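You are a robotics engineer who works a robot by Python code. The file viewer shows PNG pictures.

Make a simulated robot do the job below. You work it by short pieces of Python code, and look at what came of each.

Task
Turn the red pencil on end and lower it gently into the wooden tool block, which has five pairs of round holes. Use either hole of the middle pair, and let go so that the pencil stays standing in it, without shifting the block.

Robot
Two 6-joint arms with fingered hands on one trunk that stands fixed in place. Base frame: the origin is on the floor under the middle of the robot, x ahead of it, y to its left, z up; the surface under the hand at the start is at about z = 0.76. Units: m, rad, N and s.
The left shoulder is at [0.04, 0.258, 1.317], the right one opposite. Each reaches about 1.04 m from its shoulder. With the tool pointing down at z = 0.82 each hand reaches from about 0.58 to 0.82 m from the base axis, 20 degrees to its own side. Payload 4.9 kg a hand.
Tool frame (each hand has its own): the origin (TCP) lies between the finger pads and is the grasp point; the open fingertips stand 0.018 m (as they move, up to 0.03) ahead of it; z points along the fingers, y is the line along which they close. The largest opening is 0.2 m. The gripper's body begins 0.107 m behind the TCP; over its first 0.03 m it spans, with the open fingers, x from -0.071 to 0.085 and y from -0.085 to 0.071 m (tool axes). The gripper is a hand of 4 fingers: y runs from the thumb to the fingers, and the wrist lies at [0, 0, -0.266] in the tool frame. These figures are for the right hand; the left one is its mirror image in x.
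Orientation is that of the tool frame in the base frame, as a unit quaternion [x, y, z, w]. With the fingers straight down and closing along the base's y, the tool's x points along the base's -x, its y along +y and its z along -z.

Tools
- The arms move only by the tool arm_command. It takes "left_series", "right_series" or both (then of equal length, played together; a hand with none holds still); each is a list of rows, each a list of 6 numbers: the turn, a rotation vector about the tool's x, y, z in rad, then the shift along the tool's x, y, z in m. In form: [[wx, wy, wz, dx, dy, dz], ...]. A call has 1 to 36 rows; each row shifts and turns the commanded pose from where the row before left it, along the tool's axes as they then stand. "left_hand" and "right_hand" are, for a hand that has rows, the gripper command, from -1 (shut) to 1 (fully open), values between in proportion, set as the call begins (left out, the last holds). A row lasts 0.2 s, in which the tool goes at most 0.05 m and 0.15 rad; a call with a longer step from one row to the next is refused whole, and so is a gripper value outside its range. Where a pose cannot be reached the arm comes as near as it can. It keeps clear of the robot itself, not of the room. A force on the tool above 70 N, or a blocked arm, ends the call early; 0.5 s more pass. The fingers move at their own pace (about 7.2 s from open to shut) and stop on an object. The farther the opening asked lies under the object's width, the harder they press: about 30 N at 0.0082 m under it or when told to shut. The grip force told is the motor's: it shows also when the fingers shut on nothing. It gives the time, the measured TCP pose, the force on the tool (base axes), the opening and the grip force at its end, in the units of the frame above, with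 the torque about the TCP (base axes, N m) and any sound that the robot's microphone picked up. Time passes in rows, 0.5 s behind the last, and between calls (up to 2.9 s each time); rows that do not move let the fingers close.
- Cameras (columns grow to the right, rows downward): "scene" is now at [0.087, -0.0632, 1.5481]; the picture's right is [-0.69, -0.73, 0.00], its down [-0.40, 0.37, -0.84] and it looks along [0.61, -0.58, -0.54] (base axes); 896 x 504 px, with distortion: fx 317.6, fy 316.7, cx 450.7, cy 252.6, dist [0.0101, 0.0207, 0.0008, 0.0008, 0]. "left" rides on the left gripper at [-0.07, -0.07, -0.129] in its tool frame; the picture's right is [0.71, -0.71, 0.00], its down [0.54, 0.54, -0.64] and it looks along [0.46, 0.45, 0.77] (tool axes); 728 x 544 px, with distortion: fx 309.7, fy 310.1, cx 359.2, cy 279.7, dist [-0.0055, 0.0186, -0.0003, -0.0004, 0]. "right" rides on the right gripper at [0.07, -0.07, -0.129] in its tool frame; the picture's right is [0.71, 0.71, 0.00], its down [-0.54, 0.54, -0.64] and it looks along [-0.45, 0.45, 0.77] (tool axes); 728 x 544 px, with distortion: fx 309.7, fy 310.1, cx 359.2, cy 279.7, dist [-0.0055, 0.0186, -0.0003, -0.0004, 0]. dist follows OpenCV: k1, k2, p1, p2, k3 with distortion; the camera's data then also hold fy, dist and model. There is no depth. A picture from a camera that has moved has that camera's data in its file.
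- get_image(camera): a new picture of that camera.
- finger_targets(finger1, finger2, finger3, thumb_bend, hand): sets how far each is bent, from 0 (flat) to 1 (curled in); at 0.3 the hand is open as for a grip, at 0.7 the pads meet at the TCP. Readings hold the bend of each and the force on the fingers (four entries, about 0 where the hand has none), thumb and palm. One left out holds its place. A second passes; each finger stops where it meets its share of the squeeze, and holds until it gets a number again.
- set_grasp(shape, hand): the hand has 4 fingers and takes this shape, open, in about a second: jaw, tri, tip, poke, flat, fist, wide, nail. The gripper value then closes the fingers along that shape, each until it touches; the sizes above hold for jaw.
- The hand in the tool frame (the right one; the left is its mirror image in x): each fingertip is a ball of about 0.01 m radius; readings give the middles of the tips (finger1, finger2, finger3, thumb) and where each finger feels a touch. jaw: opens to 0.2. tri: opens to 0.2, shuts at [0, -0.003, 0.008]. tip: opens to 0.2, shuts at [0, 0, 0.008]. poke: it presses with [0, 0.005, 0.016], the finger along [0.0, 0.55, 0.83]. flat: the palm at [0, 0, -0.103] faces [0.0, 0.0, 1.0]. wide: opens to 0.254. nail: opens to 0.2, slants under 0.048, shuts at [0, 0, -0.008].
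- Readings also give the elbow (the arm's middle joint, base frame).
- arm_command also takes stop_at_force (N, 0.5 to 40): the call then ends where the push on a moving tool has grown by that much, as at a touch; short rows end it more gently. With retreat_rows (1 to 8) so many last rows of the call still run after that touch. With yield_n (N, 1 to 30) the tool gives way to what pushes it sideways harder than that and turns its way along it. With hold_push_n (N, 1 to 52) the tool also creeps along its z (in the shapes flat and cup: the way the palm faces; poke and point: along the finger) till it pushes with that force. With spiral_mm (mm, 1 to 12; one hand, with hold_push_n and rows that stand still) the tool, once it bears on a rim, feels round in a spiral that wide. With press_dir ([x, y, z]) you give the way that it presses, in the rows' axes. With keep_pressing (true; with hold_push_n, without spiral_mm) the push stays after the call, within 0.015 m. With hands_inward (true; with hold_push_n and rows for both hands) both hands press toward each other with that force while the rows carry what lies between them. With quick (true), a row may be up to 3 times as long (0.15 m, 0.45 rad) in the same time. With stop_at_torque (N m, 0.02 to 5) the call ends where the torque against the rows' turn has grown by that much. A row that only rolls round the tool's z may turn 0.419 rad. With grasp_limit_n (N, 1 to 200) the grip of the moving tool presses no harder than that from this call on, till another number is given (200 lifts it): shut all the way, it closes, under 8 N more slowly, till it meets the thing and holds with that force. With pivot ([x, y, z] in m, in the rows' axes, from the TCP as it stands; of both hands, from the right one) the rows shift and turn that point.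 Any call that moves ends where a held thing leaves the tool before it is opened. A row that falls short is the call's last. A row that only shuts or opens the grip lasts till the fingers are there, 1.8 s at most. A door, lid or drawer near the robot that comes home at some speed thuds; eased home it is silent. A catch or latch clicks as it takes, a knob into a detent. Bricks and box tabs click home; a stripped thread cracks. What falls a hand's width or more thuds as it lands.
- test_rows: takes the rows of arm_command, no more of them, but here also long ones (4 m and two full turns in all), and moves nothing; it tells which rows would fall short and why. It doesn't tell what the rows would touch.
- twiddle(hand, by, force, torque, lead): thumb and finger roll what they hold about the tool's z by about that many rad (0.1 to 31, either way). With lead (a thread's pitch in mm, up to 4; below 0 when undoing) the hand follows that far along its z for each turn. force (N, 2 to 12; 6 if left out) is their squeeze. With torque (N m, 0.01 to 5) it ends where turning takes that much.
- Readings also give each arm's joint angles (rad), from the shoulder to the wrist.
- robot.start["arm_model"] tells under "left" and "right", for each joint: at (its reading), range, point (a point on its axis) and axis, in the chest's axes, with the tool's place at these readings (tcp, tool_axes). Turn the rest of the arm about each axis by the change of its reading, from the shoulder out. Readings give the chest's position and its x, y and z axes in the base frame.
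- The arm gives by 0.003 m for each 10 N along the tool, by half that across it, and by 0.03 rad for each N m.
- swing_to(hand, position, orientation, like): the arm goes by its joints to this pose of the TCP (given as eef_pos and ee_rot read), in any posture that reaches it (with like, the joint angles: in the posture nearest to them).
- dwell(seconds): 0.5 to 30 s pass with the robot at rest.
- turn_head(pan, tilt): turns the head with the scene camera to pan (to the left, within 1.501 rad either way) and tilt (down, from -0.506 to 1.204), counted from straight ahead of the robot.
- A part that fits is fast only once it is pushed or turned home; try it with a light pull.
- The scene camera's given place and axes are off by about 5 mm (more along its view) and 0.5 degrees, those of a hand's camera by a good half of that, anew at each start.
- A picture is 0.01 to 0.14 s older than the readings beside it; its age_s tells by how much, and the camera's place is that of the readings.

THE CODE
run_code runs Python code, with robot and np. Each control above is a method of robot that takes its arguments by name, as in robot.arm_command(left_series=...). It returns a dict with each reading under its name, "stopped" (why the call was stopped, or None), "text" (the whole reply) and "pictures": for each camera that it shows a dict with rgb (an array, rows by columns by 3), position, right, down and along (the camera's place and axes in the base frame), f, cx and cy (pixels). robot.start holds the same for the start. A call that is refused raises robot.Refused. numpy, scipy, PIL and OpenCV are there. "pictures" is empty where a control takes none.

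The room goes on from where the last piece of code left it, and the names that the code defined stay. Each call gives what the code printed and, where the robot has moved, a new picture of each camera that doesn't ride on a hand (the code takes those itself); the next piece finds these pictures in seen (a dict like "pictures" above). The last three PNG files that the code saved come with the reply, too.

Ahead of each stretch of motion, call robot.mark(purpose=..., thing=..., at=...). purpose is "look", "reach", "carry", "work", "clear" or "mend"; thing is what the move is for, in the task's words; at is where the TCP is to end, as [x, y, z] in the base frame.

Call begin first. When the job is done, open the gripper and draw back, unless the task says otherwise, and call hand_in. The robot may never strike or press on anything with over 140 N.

Request:
begin()

```text
The code runs in /workdir/runs/start0.
time_s: 0.0
left_eef_pos: [0.7367, -0.0145, 1.092]
left_ee_rot: [0.256, 0.967, -0.001, 0.0]
left_wrist_force: [0.4, -0.1, -0.6]
left_torque: [0.0, -0.01, -0.02]
left_width: 0.1996
left_finger_force: 0.0
left_shape: jaw
left_bend: [0.3, 0.3, 0.3, 0.3]
left_finger forces: [0.0, 0.0, 0.0, 0.1, 0.0, 0.1]
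left_fingertips: [[-0.1102, 0.0003, 0.0069], [0.0, 0.1101, 0.0078], [0.1103, 0.0003, 0.0076], [-0.0002, -0.1102, 0.0079]]
left_joint angles: [1.257, -0.398, 0.0, 0.672, 0.888, -2.543, 2.405]
left_elbow: [0.3759, 0.1161, 1.2413]
right_eef_pos: [0.4872, -0.5534, 1.0931]
right_ee_rot: [0.256, 0.967, 0.001, 0.0]
right_wrist_force: [0.4, 0.0, -0.1]
right_torque: [0.03, -0.02, 0.01]
right_width: 0.1999
right_finger_force: 0.2
right_shape: jaw
right_bend: [0.3, 0.3, 0.3, 0.3]
right_finger forces: [0.0, 0.0, 0.0, 0.0, 0.0, 0.0]
right_fingertips: [[0.1093, 0.0005, 0.007], [0.0002, 0.1089, 0.0081], [-0.1084, -0.0002, 0.0083], [0.0003, -0.1099, 0.0082]]
right_joint angles: [-0.206, 1.991, 0.0, 1.777, 2.389, -1.527, -0.412]
right_elbow: [0.1044, -0.5999, 1.4597]
chest position: [-0.0003, -0.0001, 1.3173]
chest axes: [[1.0, 0.0, 0.0], [0.0, 1.0, 0.0], [0.0, 0.0, 1.0]]
head pan, tilt: [-0.757, 0.576]
at 0 s; pictures: scene
```

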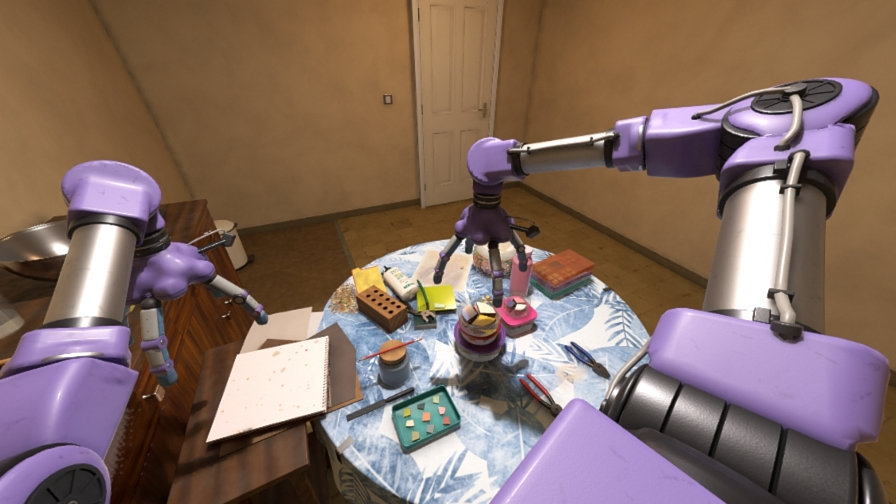

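```python
from PIL import Image
import json
print(robot.start.keys())
print(robot.start['arm_model'])
P={}
for c in ['scene','left','right']:
    r=robot.get_image(camera=c)
    p=r['pictures'][c]; P[c]=p
    print(c,{k:v for k,v in p.items() if k!='rgb'})
Image.fromarray(P['scene']['rgb']).crop((310,220,570,460)).resize((1300,1200),Image.LANCZOS).save('a.png')
Image.fromarray(P['left']['rgb']).resize((1456,1088),Image.LANCZOS).save('b.png')
Image.fromarray(P['right']['rgb']).resize((1456,1088),Image.LANCZOS).save('c.png')
```

```text
dict_keys(['stopped', 'text', 'time_s', 'left_eef_pos', 'left_ee_rot', 'left_wrist_force', 'left_torque', 'left_width', 'left_finger_force', 'left_shape', 'left_bend', 'left_finger forces', 'left_fingertips', 'left_joint angles', 'left_elbow', 'right_eef_pos', 'right_ee_rot', 'right_wrist_force', 'right_torque', 'right_width', 'right_finger_force', 'right_shape', 'right_bend', 'right_finger forces', 'right_fingertips', 'right_joint angles', 'right_elbow', 'chest position', 'chest axes', 'head pan, tilt', 'pictures', 'arm_model'])
{'left': {'at': [1.25611, -0.39724, 0.0, 0.67265, 0.88907, -2.54329, 2.40489], 'range': [[-1.15192, 2.96706], [-0.40143, 2.56563], [0.0, 0.0], [0.03491, 2.51327], [-2.86234, 2.86234], [-2.86234, 2.86234], [-3.00197, 3.00197]], 'point': [[0.04, 0.1816, 0.0], [0.04, 0.2581, 0.0], [0.1382, 0.2148, -0.0319], [0.3773, 0.1137, -0.0754], [0.4992, 0.0673, -0.0585], [0.7369, -0.0146, 0.0414], [0.7369, -0.0146, -0.0136]], 'axis': [[0.0, -1.0, 0.0], [0.3095, 0.0, 0.9509], [0.0, 0.0, 0.0], [-0.3679, -0.9221, 0.1198], [-0.8787, 0.3026, -0.3692], [-0.8448, -0.1897, 0.5003], [0.0002, -0.0001, 1.0]], 'slides': [False, False, False, False, False, False, False], 'tcp': [0.7368, -0.0146, -0.2244], 'tool_axes': [[-0.8699, 0.4932, 0.0002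], [0.4932, 0.8699, 0.0], [-0.0002, 0.0001, -1.0]]}, 'right': {'at': [-0.20647, 1.9909, 0.0, 1.77709, 2.38953, -1.52786, -0.4112], 'range': [[-1.15192, 2.96706], [-0.40143, 2.56563], [0.0, 0.0], [0.03491, 2.51327], [-2.86234, 2.86234], [-2.86234, 2.86234], [-3.00197, 3.00197]], 'point': [[0.04, -0.1817, 0.0], [0.04, -0.2581, 0.0], [0.0494, -0.3603, 0.0447], [0.1033, -0.5988, 0.1422], [0.2323, -0.6043, 0.1177], [0.4868, -0.5537, 0.0413], [0.4868, -0.5537, -0.0137]], 'axis': [[0.0, -1.0, 0.0], [-0.9788, 0.0, 0.2049], [0.0, 0.0, 0.0], [0.1871, 0.4078, 0.8937], [0.9409, 0.187, -0.2823], [0.5193, -0.693, -0.5002], [0.0001, 0.0, -1.0]], 'slides': [False, False, False, False, False, False, False], 'tcp': [0.4868, -0.5537, -0.2244], 'tool_axes': [[-0.8695, 0.4939, 0.0], [0.4939, 0.8695, 0.0001], [0.0001, 0.0, -1.0]]}}
scene {'position': array([ 0.087 , -0.0632,  1.5481]), 'right': array([-0.6868, -0.7269,  0.    ]), 'down': array([-0.3958,  0.374 , -0.8387]), 'along': array([ 0.6096, -0.576 , -0.5446]), 'f': 317.6, 'cx': 450.7, 'cy': 252.6, 'fy': 316.7, 'dist': array([0.0101, 0.0207, 0.0008, 0.0008, 0.    ]), 'model': 'radial', 'age_s': 0.024}
left {'position': array([ 0.763 , -0.1096,  1.2201]), 'right': array([-9.635e-01, -2.679e-01, -1.000e-04]), 'down': array([-0.2055,  0.7386,  0.6421]), 'along': array([-0.1721,  0.6187, -0.7666]), 'f': 309.7, 'cx': 359.2, 'cy': 279.7, 'fy': 310.1, 'dist': array([-0.0055,  0.0186, -0.0003, -0.0004,  0.    ]), 'model': 'radial', 'age_s': 0.046}
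right {'position': array([ 0.3924, -0.5805,  1.2198]), 'right': array([-2.667e-01,  9.638e-01, -1.000e-04]), 'down': array([0.7372, 0.204 , 0.6442]), 'along': array([ 0.6209,  0.1718, -0.7649]), 'f': 309.7, 'cx': 359.2, 'cy': 279.7, 'fy': 310.1, 'dist': array([-0.0055,  0.0186, -0.0003, -0.0004,  0.    ]), 'model': 'radial', 'age_s': 0.023}
at 0 s; pictures: a.png, b.png, c.png
```

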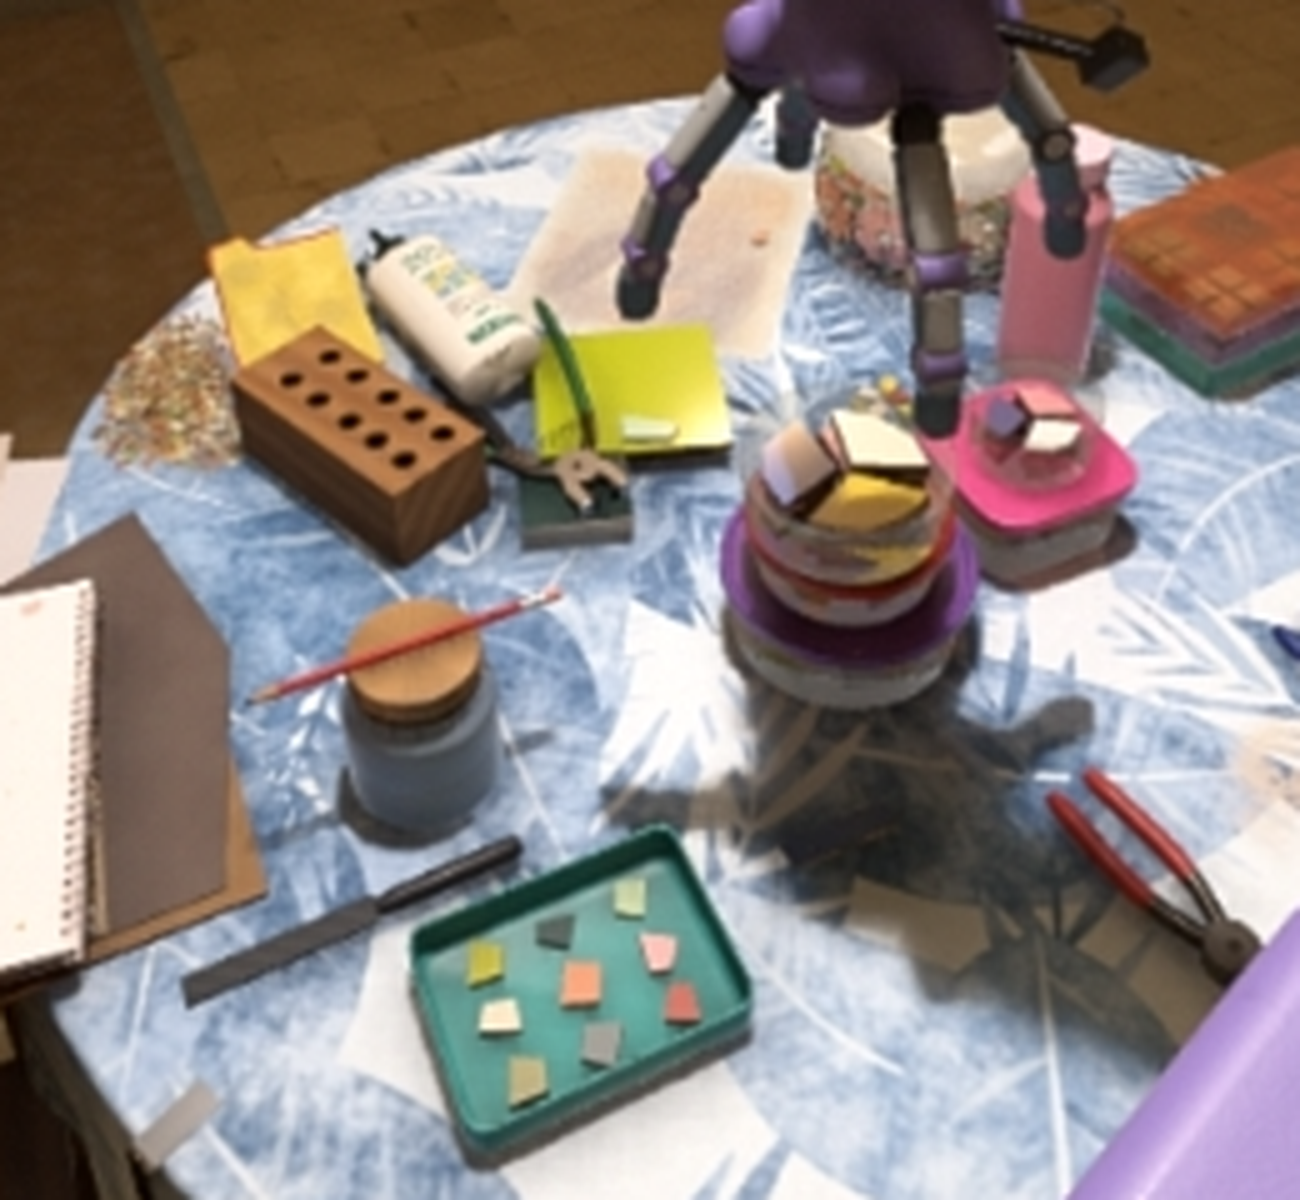

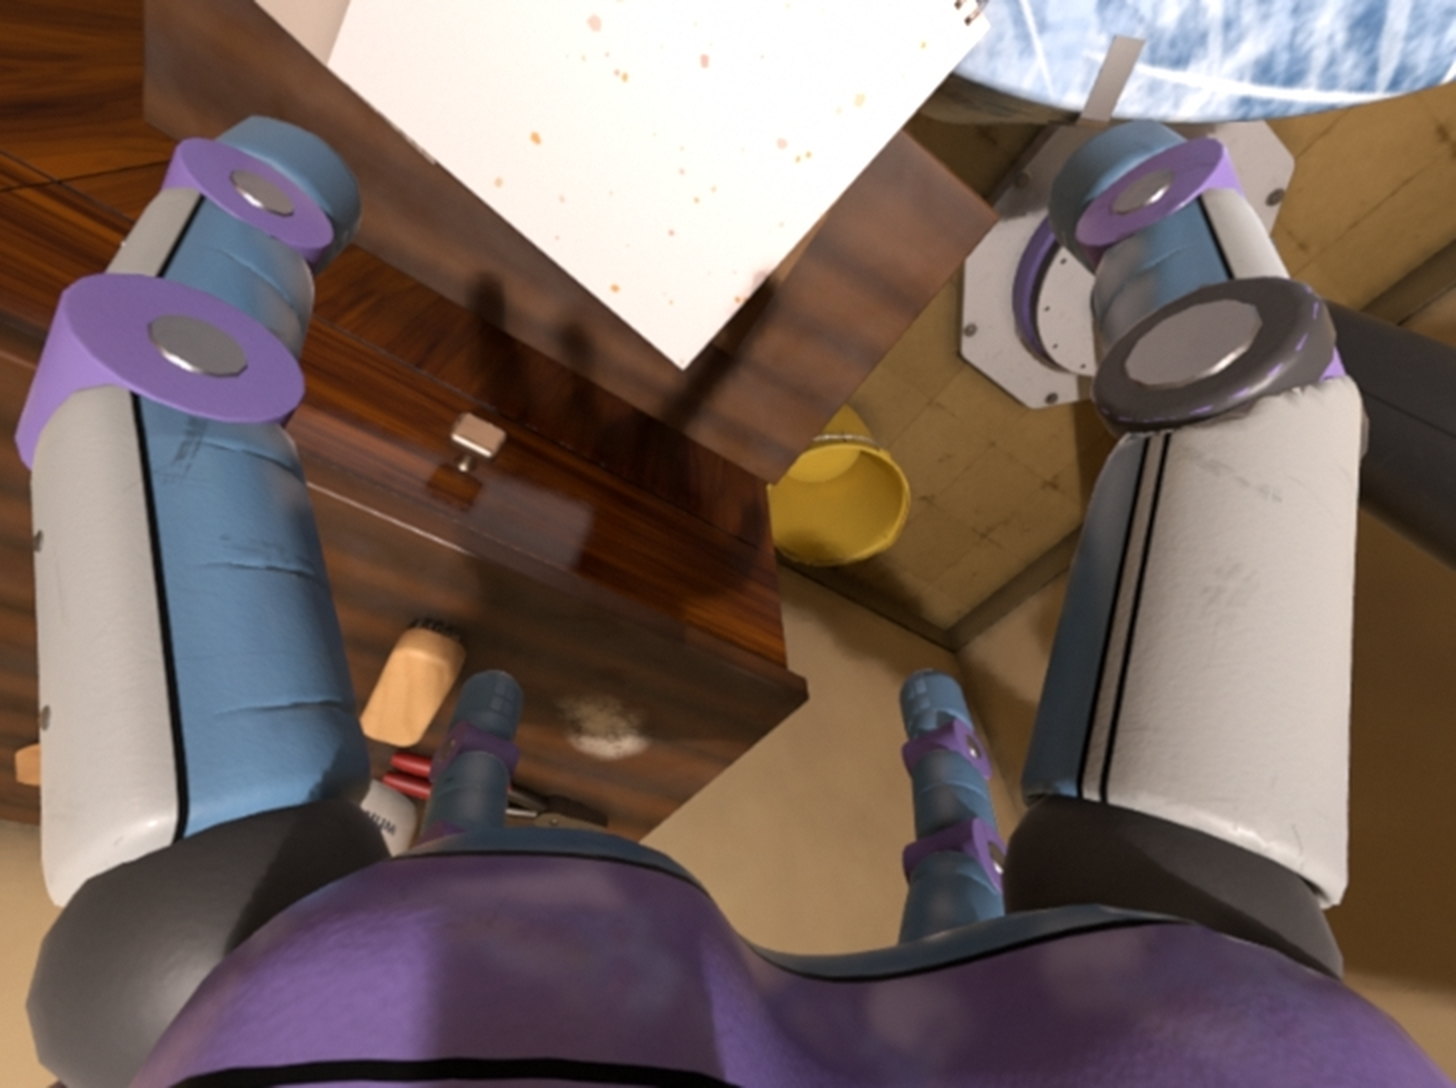

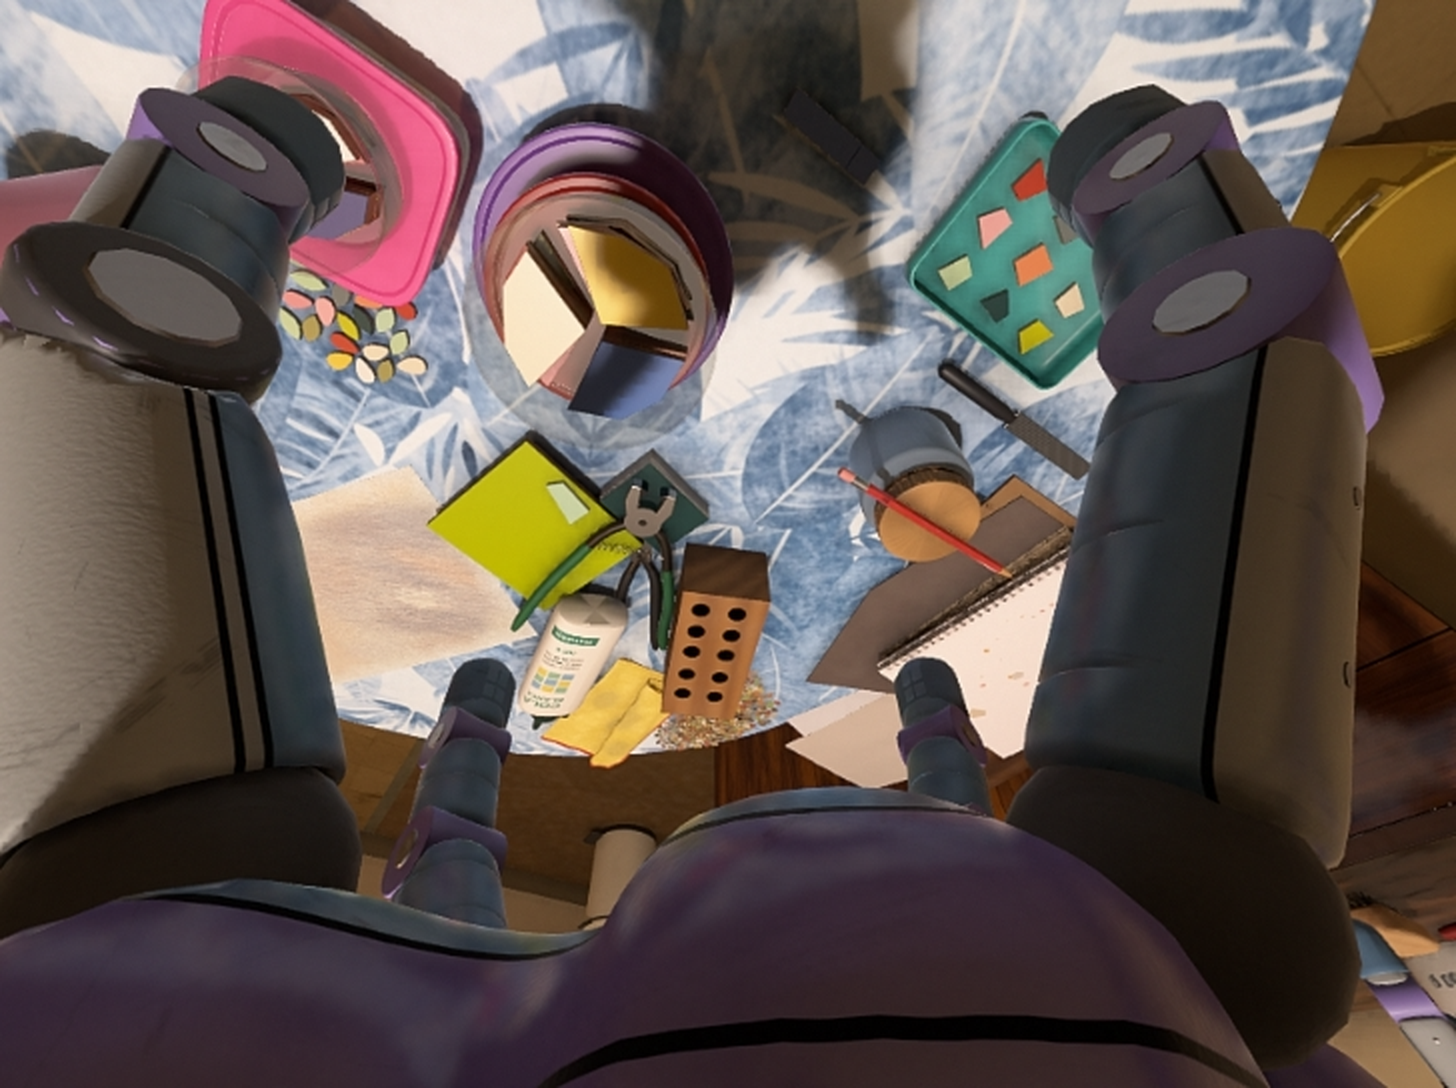

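```python
import cv2
from scipy.spatial.transform import Rotation as Rot
def grab(c,n=6):
    ims=[]
    for i in range(n):
        p=robot.get_image(camera=c)['pictures'][c]; ims.append(p['rgb'].astype(float))
    p=dict(p); p['rgb']=np.clip(np.mean(ims,0)+.5,0,255).astype(np.uint8); return p
def KK(p): return np.array([[p['f'],0,p['cx']],[0,p['fy'],p['cy']],[0,0,1.]])
def RR(p):
    M=np.array([p['right'],p['down'],p['along']]).T
    U,_,V=np.linalg.svd(M); return U@V
def ray(p,uv):
    x=cv2.undistortPoints(np.array([[uv]],float),KK(p),np.array(p['dist']))[0,0]
    d=RR(p)@np.array([x[0],x[1],1]); return np.array(p['position']),d/np.linalg.norm(d)
def proj(p,X):
    X=np.atleast_2d(X); Xc=(X-p['position'])@RR(p)
    return cv2.projectPoints(Xc,np.zeros(3),np.zeros(3),KK(p),np.array(p['dist']))[0][:,0]
def onz(p,uv,z):
    o,d=ray(p,uv); return o+d*(z-o[2])/d[2]
def tri(*obs):
    A=np.zeros((3,3));b=np.zeros(3);rs=[]
    for p,uv in obs:
        o,d=ray(p,uv);M=np.eye(3)-np.outer(d,d);A+=M;b+=M@o;rs.append((o,M))
    X=np.linalg.solve(A,b); return X,[float(np.linalg.norm(M@(X-o))) for o,M in rs]
def crop(p,box,s,name,pts=None,grid=10):
    x0,y0,x1,y1=box
    im=cv2.resize(p['rgb'][y0:y1,x0:x1],None,fx=s,fy=s,interpolation=cv2.INTER_CUBIC).copy()
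    for x in range((x0//grid+1)*grid,x1,grid):
        X=int((x-x0+.5)*s); cv2.line(im,(X,0),(X,8),(255,255,0),1); cv2.putText(im,str(x),(X-12,20),0,.4,(0,255,0),1)
    for y in range((y0//grid+1)*grid,y1,grid):
        Y=int((y-y0+.5)*s); cv2.line(im,(0,Y),(8,Y),(255,255,0),1); cv2.putText(im,str(y),(10,Y+4),0,.4,(0,255,0),1)
    if pts is not None:
        for u,v in pts:
            cv2.drawMarker(im,(int((u-x0+.5)*s),int((v-y0+.5)*s)),(0,255,0),cv2.MARKER_CROSS,9,1)
    Image.fromarray(im).save(name)
S0=grab('scene');R0=grab('right')
crop(S0,(345,275,445,395),10,'a.png')
crop(R0,(320,190,530,370),6,'b.png')
print(robot.get_image(camera='scene')['text'])
```

```text
taken
at 0 s; pictures: a.png, b.png
```

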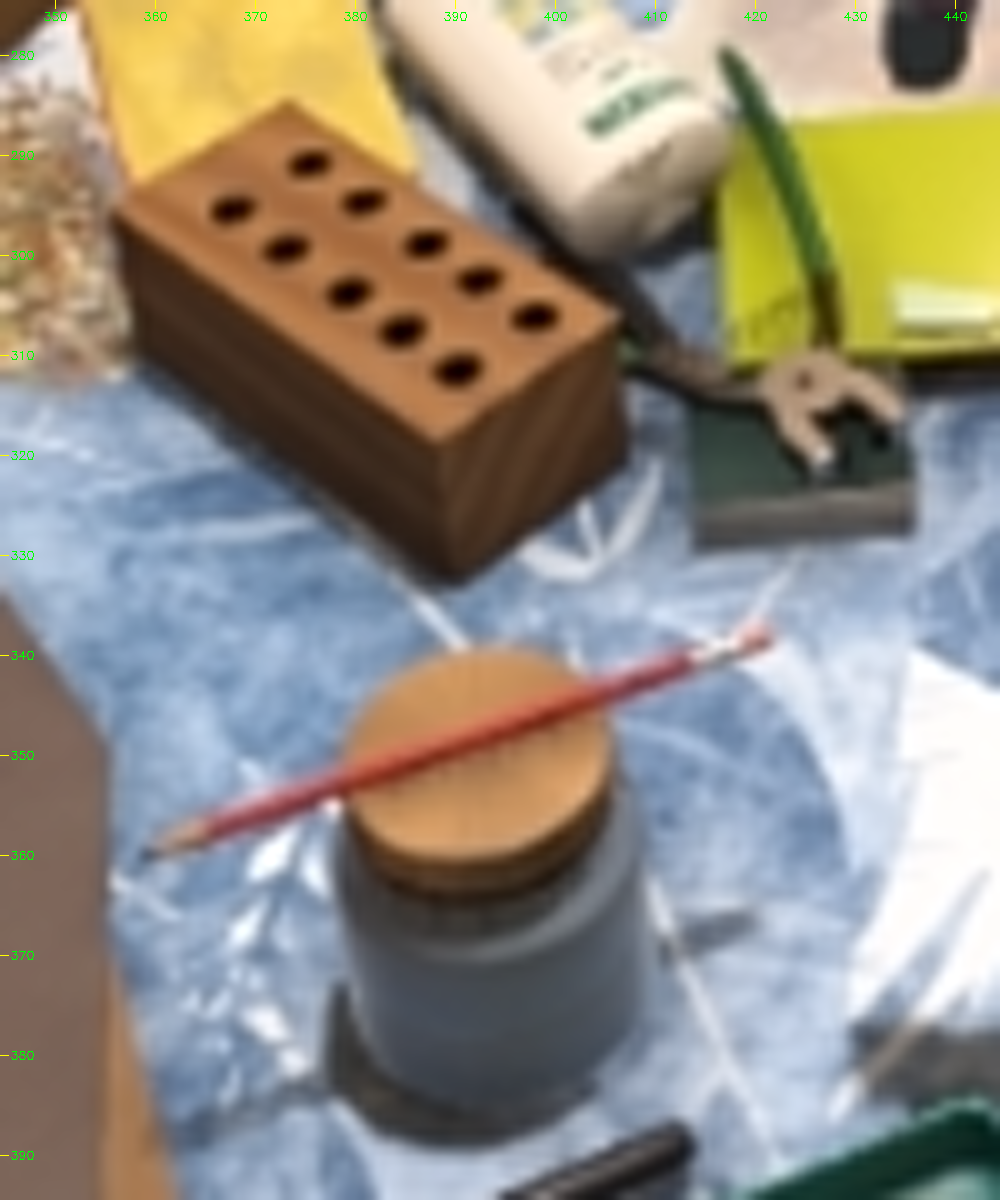

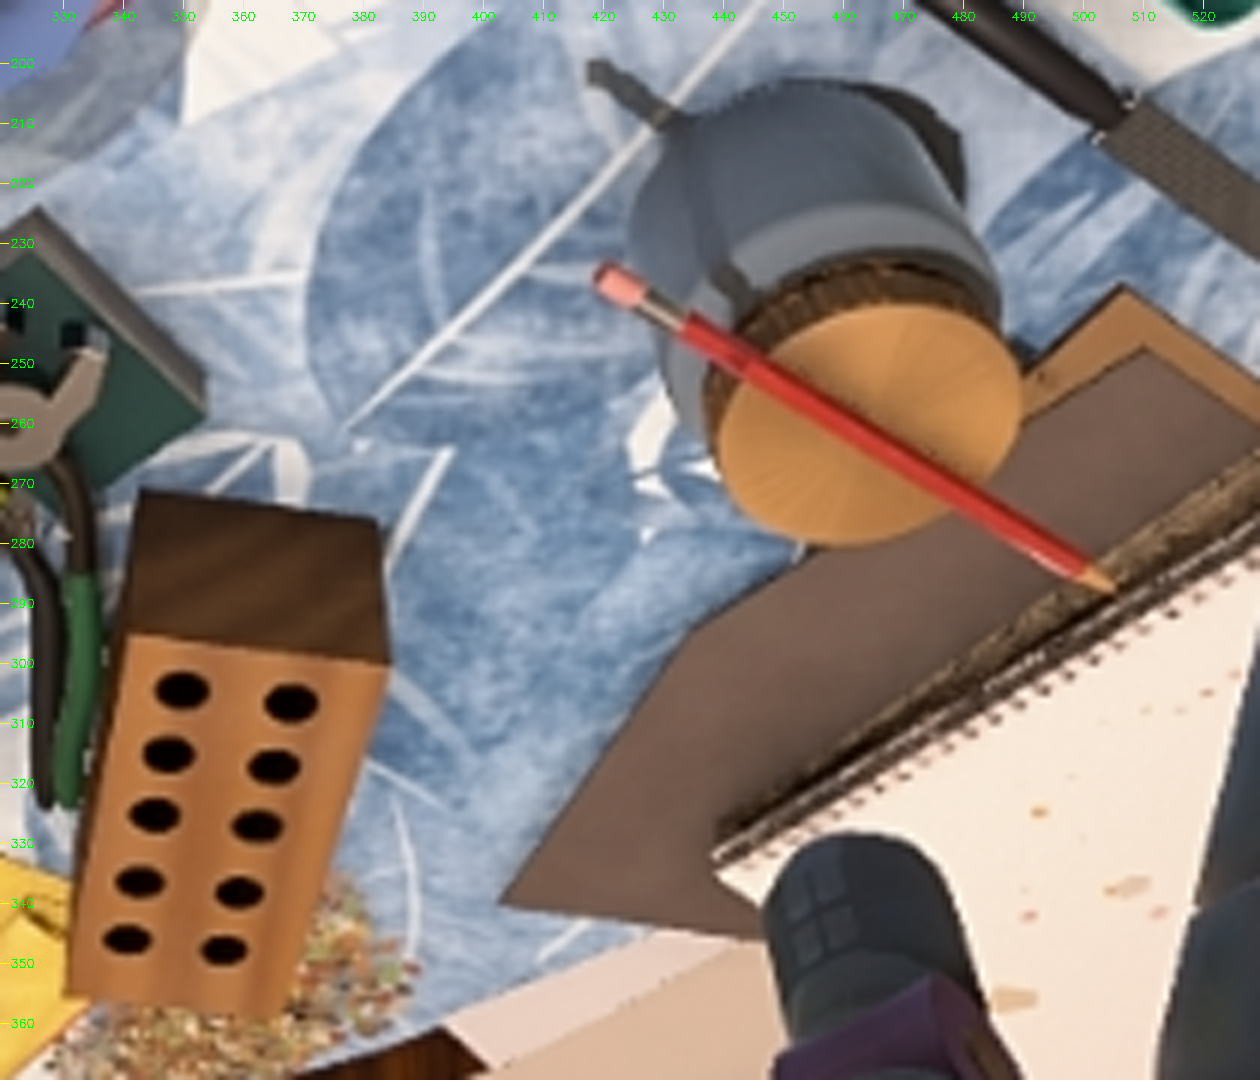

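```python
np.set_printoptions(precision=4,suppress=True)
s=lambda x,y:(345+x/10-.5,275+y/10-.5)
r_=lambda x,y:(320+x/6-.5,190+y/6-.5)
pairs={
'A1':((535,316),(182,690)),'A2':((479,280),(168,754)),'A3':((427,243),(154,815)),'A4':((364,201),(140,882)),'A5':((310,163),(127,939)),
'B1':((457,370),(291,703)),'B2':((402,330),(273,766)),'B3':((349,292),(257,826)),'B4':((286,248),(239,892)),'B5':((233,209),(224,949)),
'c1':((619,316),(128,633)),'c2':((440,442),(391,665)),'c3':((112,206),(275,1018)),'c4':((288,99),(66,997)),
'b1':((628,462),(140,489)),'b2':((455,588),(377,519)),
'eraser':((772,634),(599,273)),'ferr':((692,658),(688,327)),'cone':((205,829),(1083,571)),'tip':((140,856),(1125,597)),
'lid':((478,752),(870,424))}
T={}
for k,(a,b) in pairs.items():
    X,e=tri((S0,s(*a)),(R0,r_(*b)));T[k]=X;print(k,X,np.round(e,4))
d=T['tip']-T['eraser'];print(np.linalg.norm(d),np.degrees(np.arctan2(d[1],d[0])))
```

```text
A1 [ 0.796  -0.4876  0.8043] [0.0021 0.0021]
A2 [ 0.8255 -0.4847  0.8036] [0.0017 0.0017]
A3 [ 0.8541 -0.4823  0.8043] [0.0012 0.0012]
A4 [ 0.8887 -0.4788  0.8042] [0.001 0.001]
A5 [ 0.9199 -0.476   0.8046] [0.0009 0.0009]
B1 [ 0.7918 -0.4531  0.8049] [0.0021 0.0021]
B2 [ 0.8209 -0.4506  0.8049] [0.0019 0.0019]
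B3 [ 0.8496 -0.4479  0.8053] [0.0016 0.0016]
B4 [ 0.8845 -0.4444  0.8051] [0.0015 0.0015]
B5 [ 0.9148 -0.4416  0.806 ] [0.0012 0.0012]
c1 [ 0.7778 -0.5094  0.8029] [0.002 0.002]
c2 [ 0.7652 -0.4288  0.8075] [0.0021 0.0021]
c3 [ 0.9488 -0.4123  0.8051] [0. 0.]
c4 [ 0.9575 -0.49    0.8052] [0.0004 0.0004]
b1 [ 0.7786 -0.5084  0.7327] [0.0032 0.0032]
b2 [ 0.7673 -0.4286  0.7368] [0.0037 0.0037]
eraser [ 0.5981 -0.4356  0.8463] [0.0037 0.0037]
ferr [ 0.6037 -0.4112  0.8508] [0.0035 0.0035]
cone [ 0.6449 -0.2803  0.853 ] [0.0032 0.0032]
tip [ 0.6503 -0.2638  0.8519] [0.0029 0.0029]
lid [ 0.6227 -0.3513  0.8436] [0.0038 0.0038]
0.17967856590996853 73.07736100919122
at 0 s; pictures: none, as the robot has not moved
```

```python
crop(S0,(440,280,545,375),10,'a.png')
crop(R0,(220,45,385,235),6,'b.png')
```

```text
at 0 s; pictures: a.png, b.png
```

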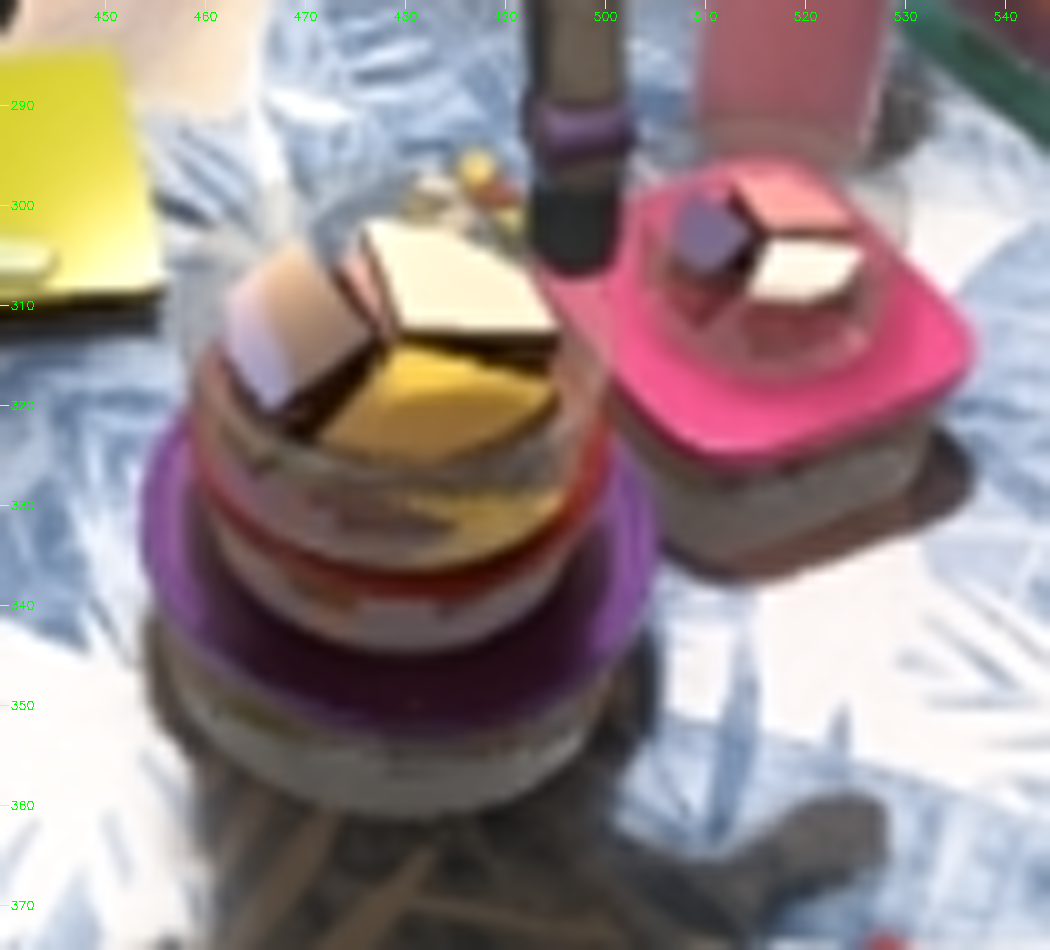

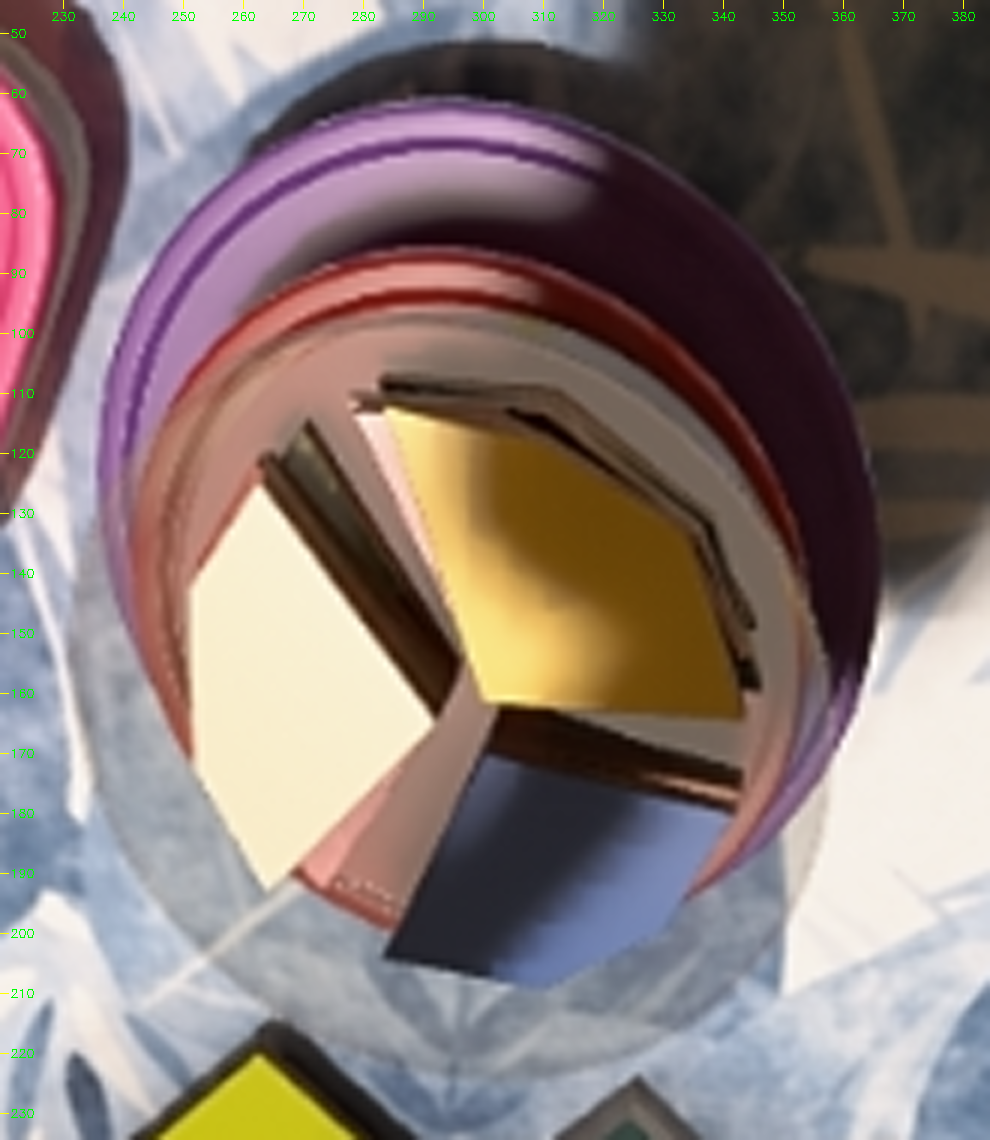

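```python
s2=lambda x,y:(440+x/10-.5,280+y/10-.5)
r2=lambda x,y:(220+x/6-.5,45+y/6-.5)
for a,b in [((402,330),(433,717)),((365,222),(266,892)),((560,330),(258,485)),((392,345),(484,702)),((315,438),(744,718)),((372,335),(487,754)),((293,243),(385,957))]:
    print(tri((S0,s2(*a)),(R0,r2(*b))))
rimR=[(70,650),(100,810),(200,960),(350,1055),(520,1080),(680,1030),(790,900),(830,750),(100,520)]
rimS=[(165,290),(200,220),(280,185),(400,165),(610,340),(185,370)]
from scipy.optimize import least_squares
def f(v):
    return [np.linalg.norm(onz(R0,r2(*q),v[2])[:2]-v[:2])-v[3] for q in rimR]+[np.linalg.norm(onz(S0,s2(*q),v[2])[:2]-v[:2])-v[3] for q in rimS]
o=least_squares(f,[.53,-.6,.89,.07]);print(o.x,o.fun)
for k,q in dict(er=(599,273),fe=(688,327),lid1=(757,370),lid2=(975,500),cone=(1083,571),tip=(1125,597)).items():
    print(k,onz(R0,r_(*q),.85),onz(R0,r_(*q),.865))
```

```text
(array([ 0.5404, -0.6194,  0.8646]), [0.005173648144883143, 0.0051736481448830165])
(array([ 0.5848, -0.6487,  0.8621]), [0.003698404041198581, 0.003698404041198568])
(array([ 0.5068, -0.6535,  0.8667]), [0.0048583621232798765, 0.004858362123279878])
(array([ 0.5347, -0.6097,  0.8681]), [0.006220699268503243, 0.006220699268503446])
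(array([ 0.5227, -0.5623,  0.8713]), [0.0055324126911108695, 0.005532412691110726])
(array([ 0.5431, -0.6082,  0.868 ]), [0.004935849804590737, 0.004935849804590846])
(array([ 0.5923, -0.6235,  0.8634]), [0.003942827873654928, 0.003942827873655055])
[ 0.5436 -0.6145  0.8738  0.0686] [ 0.0019 -0.0003 -0.0023 -0.0043 -0.0051 -0.0033 -0.0011  0.0033  0.0035
  0.0035  0.0057  0.0011  0.0025 -0.0055  0.0004]
er [ 0.5919 -0.4384  0.85  ] [ 0.5838 -0.4442  0.865 ]
fe [ 0.6002 -0.4123  0.85  ] [ 0.5917 -0.4191  0.865 ]
lid1 [ 0.6071 -0.391   0.85  ] [ 0.5984 -0.3987  0.865 ]
lid2 [ 0.6291 -0.3196  0.85  ] [ 0.6195 -0.3302  0.865 ]
cone [ 0.643  -0.2798  0.85  ] [ 0.6329 -0.292   0.865 ]
tip [ 0.6482 -0.2639  0.85  ] [ 0.6378 -0.2768  0.865 ]
at 0 s; pictures: none, as the robot has not moved
```

```python
from scipy.spatial.transform import Slerp
last=robot.start
def pose(r=None):
    r=r or last; return np.array(r['right_eef_pos'],float),Rot.from_quat(r['right_ee_rot'])
def rows_from(poses,p0,q0):
    rows=[]
    for p,q in poses:
        rows.append(list((q0.inv()*q).as_rotvec())+list(q0.inv().apply(p-p0)));p0,q0=p,q
    return [[float(x) for x in r] for r in rows]
ease=lambda t:t*t*(3-2*t)
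def bez(cp,t):
    cp=[np.array(c,float) for c in cp]
    while len(cp)>1: cp=[a*(1-t)+b*t for a,b in zip(cp,cp[1:])]
    return cp[0]
def path(cp,q0,q1,n):
    sl=Slerp([0,1],Rot.concatenate([q0,q1]))
    return [(bez(cp,ease(i/n)),sl(ease(i/n))) for i in range(1,n+1)]
Z=np.array([0,0,1.])
def graspR(pd,tilt):
    z=pd*np.sin(tilt)-Z*np.cos(tilt);x=pd*np.cos(tilt)+Z*np.sin(tilt)
    return Rot.from_matrix(np.array([x,np.cross(z,x),z]).T)
def finalR(az,tilt):
    u=np.array([np.cos(az),np.sin(az),0]);z=u*np.cos(tilt)-Z*np.sin(tilt);x=-Z*np.cos(tilt)-u*np.sin(tilt)
    return Rot.from_matrix(np.array([x,np.cross(z,x),z]).T)
def show(r):
    print('stopped',r['stopped'])
    for k in r:
        if k.startswith('right') or k in('time_s','sound','sounds'):print(' ',k,r[k])
tilt=np.radians(40)
pd=np.array([np.cos(np.radians(72.3)),np.sin(np.radians(72.3)),0])
pinch=np.array([.591,-.440,.855])+.032*pd
qg=graspR(pd,tilt); pg=pinch-qg.apply([0,0,.009])
pre=pg+Z*.075-pd*.03
p0,q0=pose()
pa=path([p0,pre+[-.02,-.02,.11],pre],q0,qg,18)
def handpts(d):
    pts=[]
    for a in range(4):
        e=np.array([np.cos(a*np.pi/2),np.sin(a*np.pi/2),0])
        ch=[(.055,-.12),(.05+.42*d,-.05),(d,.02)]
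        for (r0,z0),(r1,z1) in zip(ch,ch[1:]):
            for t in np.linspace(0,1,6): pts.append(e*(r0+(r1-r0)*t)+Z*(z0+(z1-z0)*t))
    return np.array(pts)
def cyl(P,c,rad,top): 
    return np.hypot(np.maximum(np.linalg.norm(P[:,:2]-c,axis=1)-rad,0),np.maximum(P[:,2]-top,0)).min()
for i,(p,q) in enumerate(pa+path([pre,pg],qg,qg,5)):
    d=max(.05,.11-.0139*.2*i);Pw=q.apply(handpts(d))+p
    print(i,p,round(cyl(Pw,[.54,-.615],.07,.89)-.014,3),round(cyl(Pw,[.618,-.355],.04,.86)-.012,3))
qf=finalR(0,tilt);pf=np.array([.845,-.45,.98])
rows=rows_from(pa+[(pg,qg),(pg+Z*.12,qg),(pf,qf),(pf-Z*.09,qf)],p0,q0)
print(robot.test_rows(right_series=rows)['text'])
```

```text
0 [ 0.4887 -0.5518  1.0923] 0.168 0.218
1 [ 0.4928 -0.5473  1.0899] 0.164 0.215
2 [ 0.4991 -0.5405  1.0859] 0.157 0.211
3 [ 0.5071 -0.5318  1.0804] 0.148 0.205
4 [ 0.5161 -0.522   1.0734] 0.138 0.198
5 [ 0.5258 -0.5115  1.0649] 0.125 0.19
6 [ 0.5357 -0.5009  1.0548] 0.111 0.18
7 [ 0.5452 -0.4906  1.0435] 0.095 0.17
8 [ 0.5542 -0.4811  1.0309] 0.079 0.158
9 [ 0.5623 -0.4724  1.0175] 0.064 0.146
10 [ 0.5693 -0.4649  1.0036] 0.051 0.134
11 [ 0.5753 -0.4587  0.9896] 0.042 0.121
12 [ 0.5801 -0.4536  0.9761] 0.039 0.109
13 [ 0.5838 -0.4498  0.9636] 0.036 0.099
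14 [ 0.5865 -0.447   0.9528] 0.032 0.09
15 [ 0.5884 -0.4451  0.9444] 0.028 0.083
16 [ 0.5895 -0.444   0.9389] 0.025 0.078
17 [ 0.5898 -0.4436  0.9369] 0.026 0.075
18 [ 0.5908 -0.4406  0.9291] 0.022 0.067
19 [ 0.5931 -0.4335  0.9105] 0.018 0.049
20 [ 0.5958 -0.4251  0.8883] 0.018 0.031
21 [ 0.598  -0.418   0.8697] 0.017 0.016
22 [ 0.599  -0.415   0.8619] 0.016 0.007
right hand would fall short: row 7, 8, 9, 10, 11, 12, 13, 14, 15, 16, 17, 18, 19, 20, 21, 22 (row 7: joint 4 at its end (1 is at the shoulder); short by 0.006 m and 0.035 rad; another posture of the arm reaches the last pose)
right fingertips at the last pose, as now bent (base frame): [[0.78, -0.451, 0.8], [0.85, -0.341, 0.884], [0.921, -0.45, 0.967], [0.851, -0.56, 0.884]]
at 0 s; pictures: scene
```

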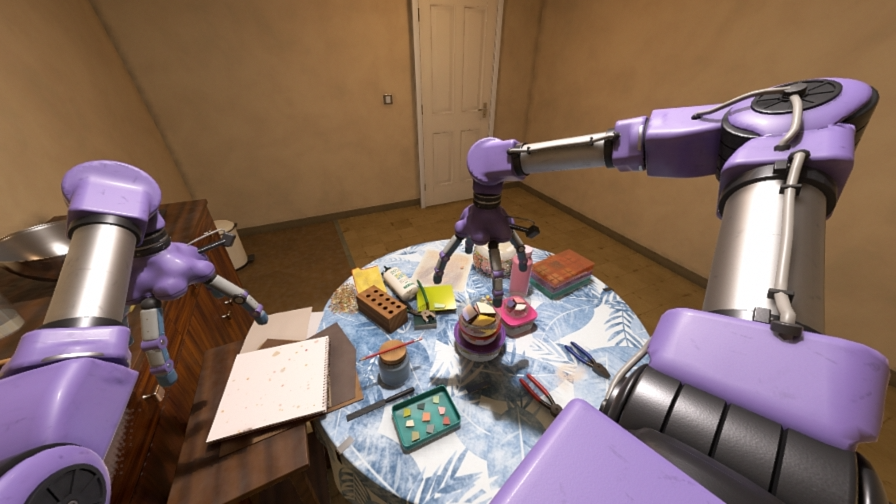

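```python
AM=robot.start['arm_model']['right'];CH=np.array(robot.start['chest position'])
at=np.array(AM['at']);rng=np.array(AM['range']);PT=np.array(AM['point']);AX=np.array(AM['axis'])
act=[0,1,3,4,5,6]
def rod(a,t):
    a=a/np.linalg.norm(a);K=np.array([[0,-a[2],a[1]],[a[2],0,-a[0]],[-a[1],a[0],0]]);return np.eye(3)+np.sin(t)*K+(1-np.cos(t))*K@K
def fk(q6,full=False):
    q=np.zeros(7);q[act]=q6;R=np.eye(3);t=np.zeros(3);pts=[]
    for i in act:
        pts.append(R@PT[i]+t+CH)
        Ri=rod(AX[i],q[i]-at[i]);t=R@(PT[i]-Ri@PT[i])+t;R=R@Ri
    p=R@np.array(AM['tcp'])+t+CH;M=R@np.array(AM['tool_axes']).T
    return (p,M,pts) if full else (p,M)
def ik(p,q,s,bound=True):
    M=q.as_matrix()
    def f(x):
        a,b=fk(x);return np.r_[a-p,.3*Rot.from_matrix(b@M.T).as_rotvec()]
    if bound:o=least_squares(f,np.clip(s,rng[act,0]+1e-4,rng[act,1]-1e-4),bounds=(rng[act,0],rng[act,1]),max_nfev=60)
    else:o=least_squares(f,s,max_nfev=60)
    return o.x,np.linalg.norm(o.fun)
def allik(p,q,n=30):
    g=np.random.default_rng(0);out=[]
    for i in range(n):
        x,e=ik(p,q,g.uniform(rng[act,0],rng[act,1]))
        if e<1e-3 and not any(np.abs(x-y).max()<.05 for y in out):out.append(x)
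    return out
for nm,(p,q) in dict(start=(p0,q0),grasp=(pg,qg),fin=(pf,qf),graspflip=(pg,qg*Rot.from_rotvec([0,0,np.pi])),finflip=(pf,qf*Rot.from_rotvec([0,0,np.pi]))).items():
    print(nm)
    for x in allik(p,q):print('  ',x,fk(x,1)[2][2])
x=at[act]
for p,q in pa[::2]+[(pg,qg)]:
    x,e=ik(p,q,x,False);print(x,round(e,4),fk(x,1)[2][2])
```

```text
start
   [ 0.3945  1.1464  1.7751  2.4623 -2.7863  0.3828] [ 0.1291 -0.5982  1.1881]
   [-0.2097  1.9956  1.7751  2.3939 -1.5226 -0.4149] [ 0.1038 -0.5982  1.4609]
   [-0.2097  1.9953  1.7752 -1.6377  1.5227  1.8372] [ 0.1038 -0.5982  1.4608]
grasp
   [ 0.3021  0.6846  1.3154 -2.4049  1.8877  2.7154] [ 0.1571 -0.4941  1.0511]
   [ 0.3021  0.6847  1.3154  1.9454 -1.8877  0.7824] [ 0.1571 -0.4942  1.0511]
fin
   [ 0.5895  0.3854  1.302   0.7688 -1.2232 -1.3494] [ 0.2592 -0.3984  1.0482]
graspflip
   [ 0.302   0.6847  1.3156 -2.4047  1.8875 -0.4261] [ 0.157  -0.4942  1.0511]
   [ 0.302   0.6848  1.3156  1.9455 -1.8876 -2.3592] [ 0.157  -0.4942  1.0511]
finflip
   [ 0.5895  0.3854  1.302   0.7689 -1.2233  1.7922] [ 0.2592 -0.3985  1.0482]
[-0.2239  2.0115  1.7689  2.4091 -1.5055 -0.4184] 0.0 [ 0.107  -0.5957  1.4652]
[-0.3137  2.1046  1.7243  2.5187 -1.4109 -0.4341] 0.0 [ 0.1295 -0.5794  1.4877]
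[-0.4367  2.2085  1.6507  2.7023 -1.3169 -0.4364] 0.0 [ 0.1634 -0.558   1.5047]
[-0.5632  2.2821  1.5681  2.9167 -1.2542 -0.4137] 0.0 [ 0.1975 -0.5409  1.5057]
[-0.6816  2.3198  1.4958  3.1273 -1.2073 -0.373 ] 0.0 [ 0.2252 -0.5315  1.4939]
[-0.7875  2.3305  1.4452  3.3184 -1.1585 -0.3337] 0.0 [ 0.2449 -0.5288  1.4754]
[-0.8783  2.3275  1.4162  3.487  -1.1072 -0.3122] 0.0 [ 0.2578 -0.5295  1.4556]
[-0.9498  2.3218  1.4021  3.6259 -1.0652 -0.3105] 0.0 [ 0.2658 -0.531   1.4388]
[-0.9919  2.3187  1.3964  3.7115 -1.0424 -0.3166] 0.0 [ 0.2701 -0.5318  1.4287]
[-1.2239  2.457   1.3154  4.0051 -1.0109 -0.517 ] 0.0 [ 0.3227 -0.4942  1.3847]
at 0 s; pictures: none, as the robot has not moved
```

```python
print('bottle base',onz(S0,(518.5,296),.75),'top',[onz(S0,(524,249),z) for z in(.9,.93,.96)])
for hz,back in [(.075,.03),(.12,.03)]:
    pre=pg+Z*hz-pd*back
    xg,e=ik(pre,qg,[.3,.68,1.3,1.95,-1.9,.78]);print(xg,e)
    for t in np.linspace(0,1,11):
        x=at[act]*(1-t)+xg*t;p,M,pts=fk(x,1)
        line=p0+(pre-p0)*np.clip((p-p0)@(pre-p0)/np.sum((pre-p0)**2),0,1)
        Pw=handpts(.11)@M.T+p
        print(round(t,1),p,M[:,2],'dev',round(np.linalg.norm(p-line),3),'minz',round(Pw[:,2].min(),3),'stack',round(cyl(Pw,[.54,-.615],.07,.89)-.014,3),'bottle',round(cyl(Pw,[.56,-.86],.05,.96)-.014,3),'elb',pts[2])
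```

```text
bottle base [ 0.5822 -0.886   0.75  ] top [array([ 0.6391, -0.9691,  0.9   ]), array([ 0.6136, -0.9272,  0.93  ]), array([ 0.588 , -0.8852,  0.96  ])]
[ 0.3153  0.8234  1.3957  2.1176 -1.9624  0.9024] 2.350399366103303e-10
0.0 [ 0.4865 -0.5538  1.0929] [ 0.0001  0.     -1.    ] dev 0.001 minz 1.073 stack 0.169 bottle 0.212 elb [ 0.103  -0.5989  1.4595]
0.1 [ 0.4916 -0.5659  1.0862] [ 0.0415  0.0593 -0.9974] dev 0.015 minz 1.058 stack 0.162 bottle 0.192 elb [ 0.0892 -0.6143  1.4224]
0.2 [ 0.4968 -0.5744  1.0757] [ 0.0798  0.1193 -0.9897] dev 0.028 minz 1.041 stack 0.147 bottle 0.168 elb [ 0.0794 -0.6249  1.3828]
0.3 [ 0.5027 -0.5787  1.0619] [ 0.1143  0.18   -0.977 ] dev 0.04 minz 1.021 stack 0.129 bottle 0.148 elb [ 0.0738 -0.6304  1.3416]
0.4 [ 0.5098 -0.5781  1.0453] [ 0.1443  0.2416 -0.9596] dev 0.048 minz 1.0 stack 0.105 bottle 0.134 elb [ 0.0726 -0.6309  1.2999]
0.5 [ 0.5186 -0.5718  1.0266] [ 0.1693  0.3039 -0.9376] dev 0.054 minz 0.98 stack 0.077 bottle 0.131 elb [ 0.0758 -0.6263  1.2584]
0.6 [ 0.5293 -0.5594  1.0068] [ 0.1885  0.3666 -0.9111] dev 0.055 minz 0.952 stack 0.048 bottle 0.139 elb [ 0.0833 -0.6168  1.2181]
0.7 [ 0.542  -0.5405  0.9868] [ 0.2014  0.4295 -0.8803] dev 0.051 minz 0.923 stack 0.019 bottle 0.151 elb [ 0.0949 -0.6023  1.18  ]
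0.8 [ 0.5566 -0.515   0.9678] [ 0.2072  0.4919 -0.8456] dev 0.041 minz 0.895 stack -0.009 bottle 0.174 elb [ 0.1102 -0.5831  1.1448]
0.9 [ 0.5727 -0.4826  0.9508] [ 0.2054  0.5532 -0.8074] dev 0.024 minz 0.87 stack -0.014 bottle 0.207 elb [ 0.1287 -0.5595  1.1134]
1.0 [ 0.5898 -0.4436  0.9369] [ 0.1954  0.6123 -0.7661] dev 0.0 minz 0.851 stack 0.001 bottle 0.241 elb [ 0.1496 -0.5319  1.0863]
[ 0.3483  0.8696  1.4447  2.1913 -2.0153  0.9989] 1.1326908479330265e-08
0.0 [ 0.4865 -0.5538  1.0929] [ 0.0001  0.     -1.    ] dev 0.001 minz 1.073 stack 0.169 bottle 0.212 elb [ 0.103  -0.5989  1.4595]
0.1 [ 0.4905 -0.5633  1.0885] [ 0.0382  0.06   -0.9975] dev 0.011 minz 1.061 stack 0.164 bottle 0.195 elb [ 0.0891 -0.6138  1.4242]
0.2 [ 0.4951 -0.5695  1.081 ] [ 0.0739  0.121  -0.9899] dev 0.022 minz 1.046 stack 0.152 bottle 0.175 elb [ 0.0793 -0.6242  1.3864]
0.3 [ 0.5007 -0.5717  1.0707] [ 0.1068  0.1829 -0.9773] dev 0.03 minz 1.03 stack 0.137 bottle 0.157 elb [ 0.0737 -0.63    1.3471]
0.4 [ 0.5078 -0.5695  1.0582] [ 0.1359  0.2454 -0.9599] dev 0.037 minz 1.014 stack 0.117 bottle 0.146 elb [ 0.0727 -0.6312  1.3072]
0.5 [ 0.5168 -0.5624  1.0442] [ 0.1608  0.3083 -0.9376] dev 0.042 minz 0.998 stack 0.094 bottle 0.144 elb [ 0.0761 -0.6276  1.2675]
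0.6 [ 0.5277 -0.5499  1.0296] [ 0.1805  0.3713 -0.9108] dev 0.043 minz 0.974 stack 0.07 bottle 0.152 elb [ 0.084  -0.6195  1.2289]
0.7 [ 0.5407 -0.5319  1.0151] [ 0.1945  0.4338 -0.8798] dev 0.04 minz 0.95 stack 0.046 bottle 0.166 elb [ 0.0961 -0.6068  1.1923]
0.8 [ 0.5557 -0.5082  1.0017] [ 0.202   0.4953 -0.8449] dev 0.032 minz 0.929 stack 0.025 bottle 0.184 elb [ 0.1119 -0.5897  1.1585]
0.9 [ 0.5722 -0.4787  0.9904] [ 0.2025  0.5551 -0.8067] dev 0.019 minz 0.91 stack 0.006 bottle 0.213 elb [ 0.131  -0.5684  1.1283]
1.0 [ 0.5898 -0.4436  0.9819] [ 0.1954  0.6123 -0.7661] dev 0.0 minz 0.896 stack 0.021 bottle 0.248 elb [ 0.1527 -0.5433  1.1022]
at 0 s; pictures: none, as the robot has not moved
```

```python
pre=pg+Z*.155-pd*.015
xg,e=ik(pre,qg,[.3,.68,1.3,1.95,-1.9,.78]);print(xg,e)
cl=[]
for t in np.linspace(0,1,31):
    p,M=fk(at[act]*(1-t)+xg*t);cl.append(cyl(handpts(.11)@M.T+p,[.54,-.615],.07,.89)-.014)
print('clear',min(cl))
assert min(cl)>.035 and e<1e-3
like=np.zeros(7);like[act]=xg
robot.mark(purpose='reach',thing='red pencil',at=pre.tolist())
last=robot.swing_to(hand='right',position=pre.tolist(),orientation=qg.as_quat().tolist(),like=like.tolist())
show(last)
R1=grab('right');L1=last
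Image.fromarray(R1['rgb']).resize((1456,1088),Image.LANCZOS).save('a.png')
```

```text
[ 0.3954  0.8676  1.4905  2.2248 -2.074   1.1059] 2.182722270085647e-14
clear 0.03588764935757942
stopped None
  time_s 4.2
  right_eef_pos [0.5738, -0.4503, 1.021]
  right_ee_rot [0.766, 0.564, 0.288, -0.109]
  right_wrist_force [-0.7, 0.4, -0.1]
  right_torque [0.02, -0.02, -0.06]
  right_width 0.1999
  right_finger_force 0.0
  right_shape jaw
  right_bend [0.3, 0.3, 0.3, 0.3]
  right_finger forces [0.0, 0.1, 0.0, 0.0, 0.0, 0.0]
  right_fingertips [[0.1093, 0.0005, 0.007], [0.0002, 0.1089, 0.0081], [-0.1084, -0.0002, 0.0083], [0.0003, -0.1099, 0.0082]]
  right_joint angles [-0.503, 1.993, 0.0, 1.7, 2.88, -0.838, 0.166]
  right_elbow [0.1411, -0.6005, 1.4367]
at 4 s; pictures: scene, a.png
```

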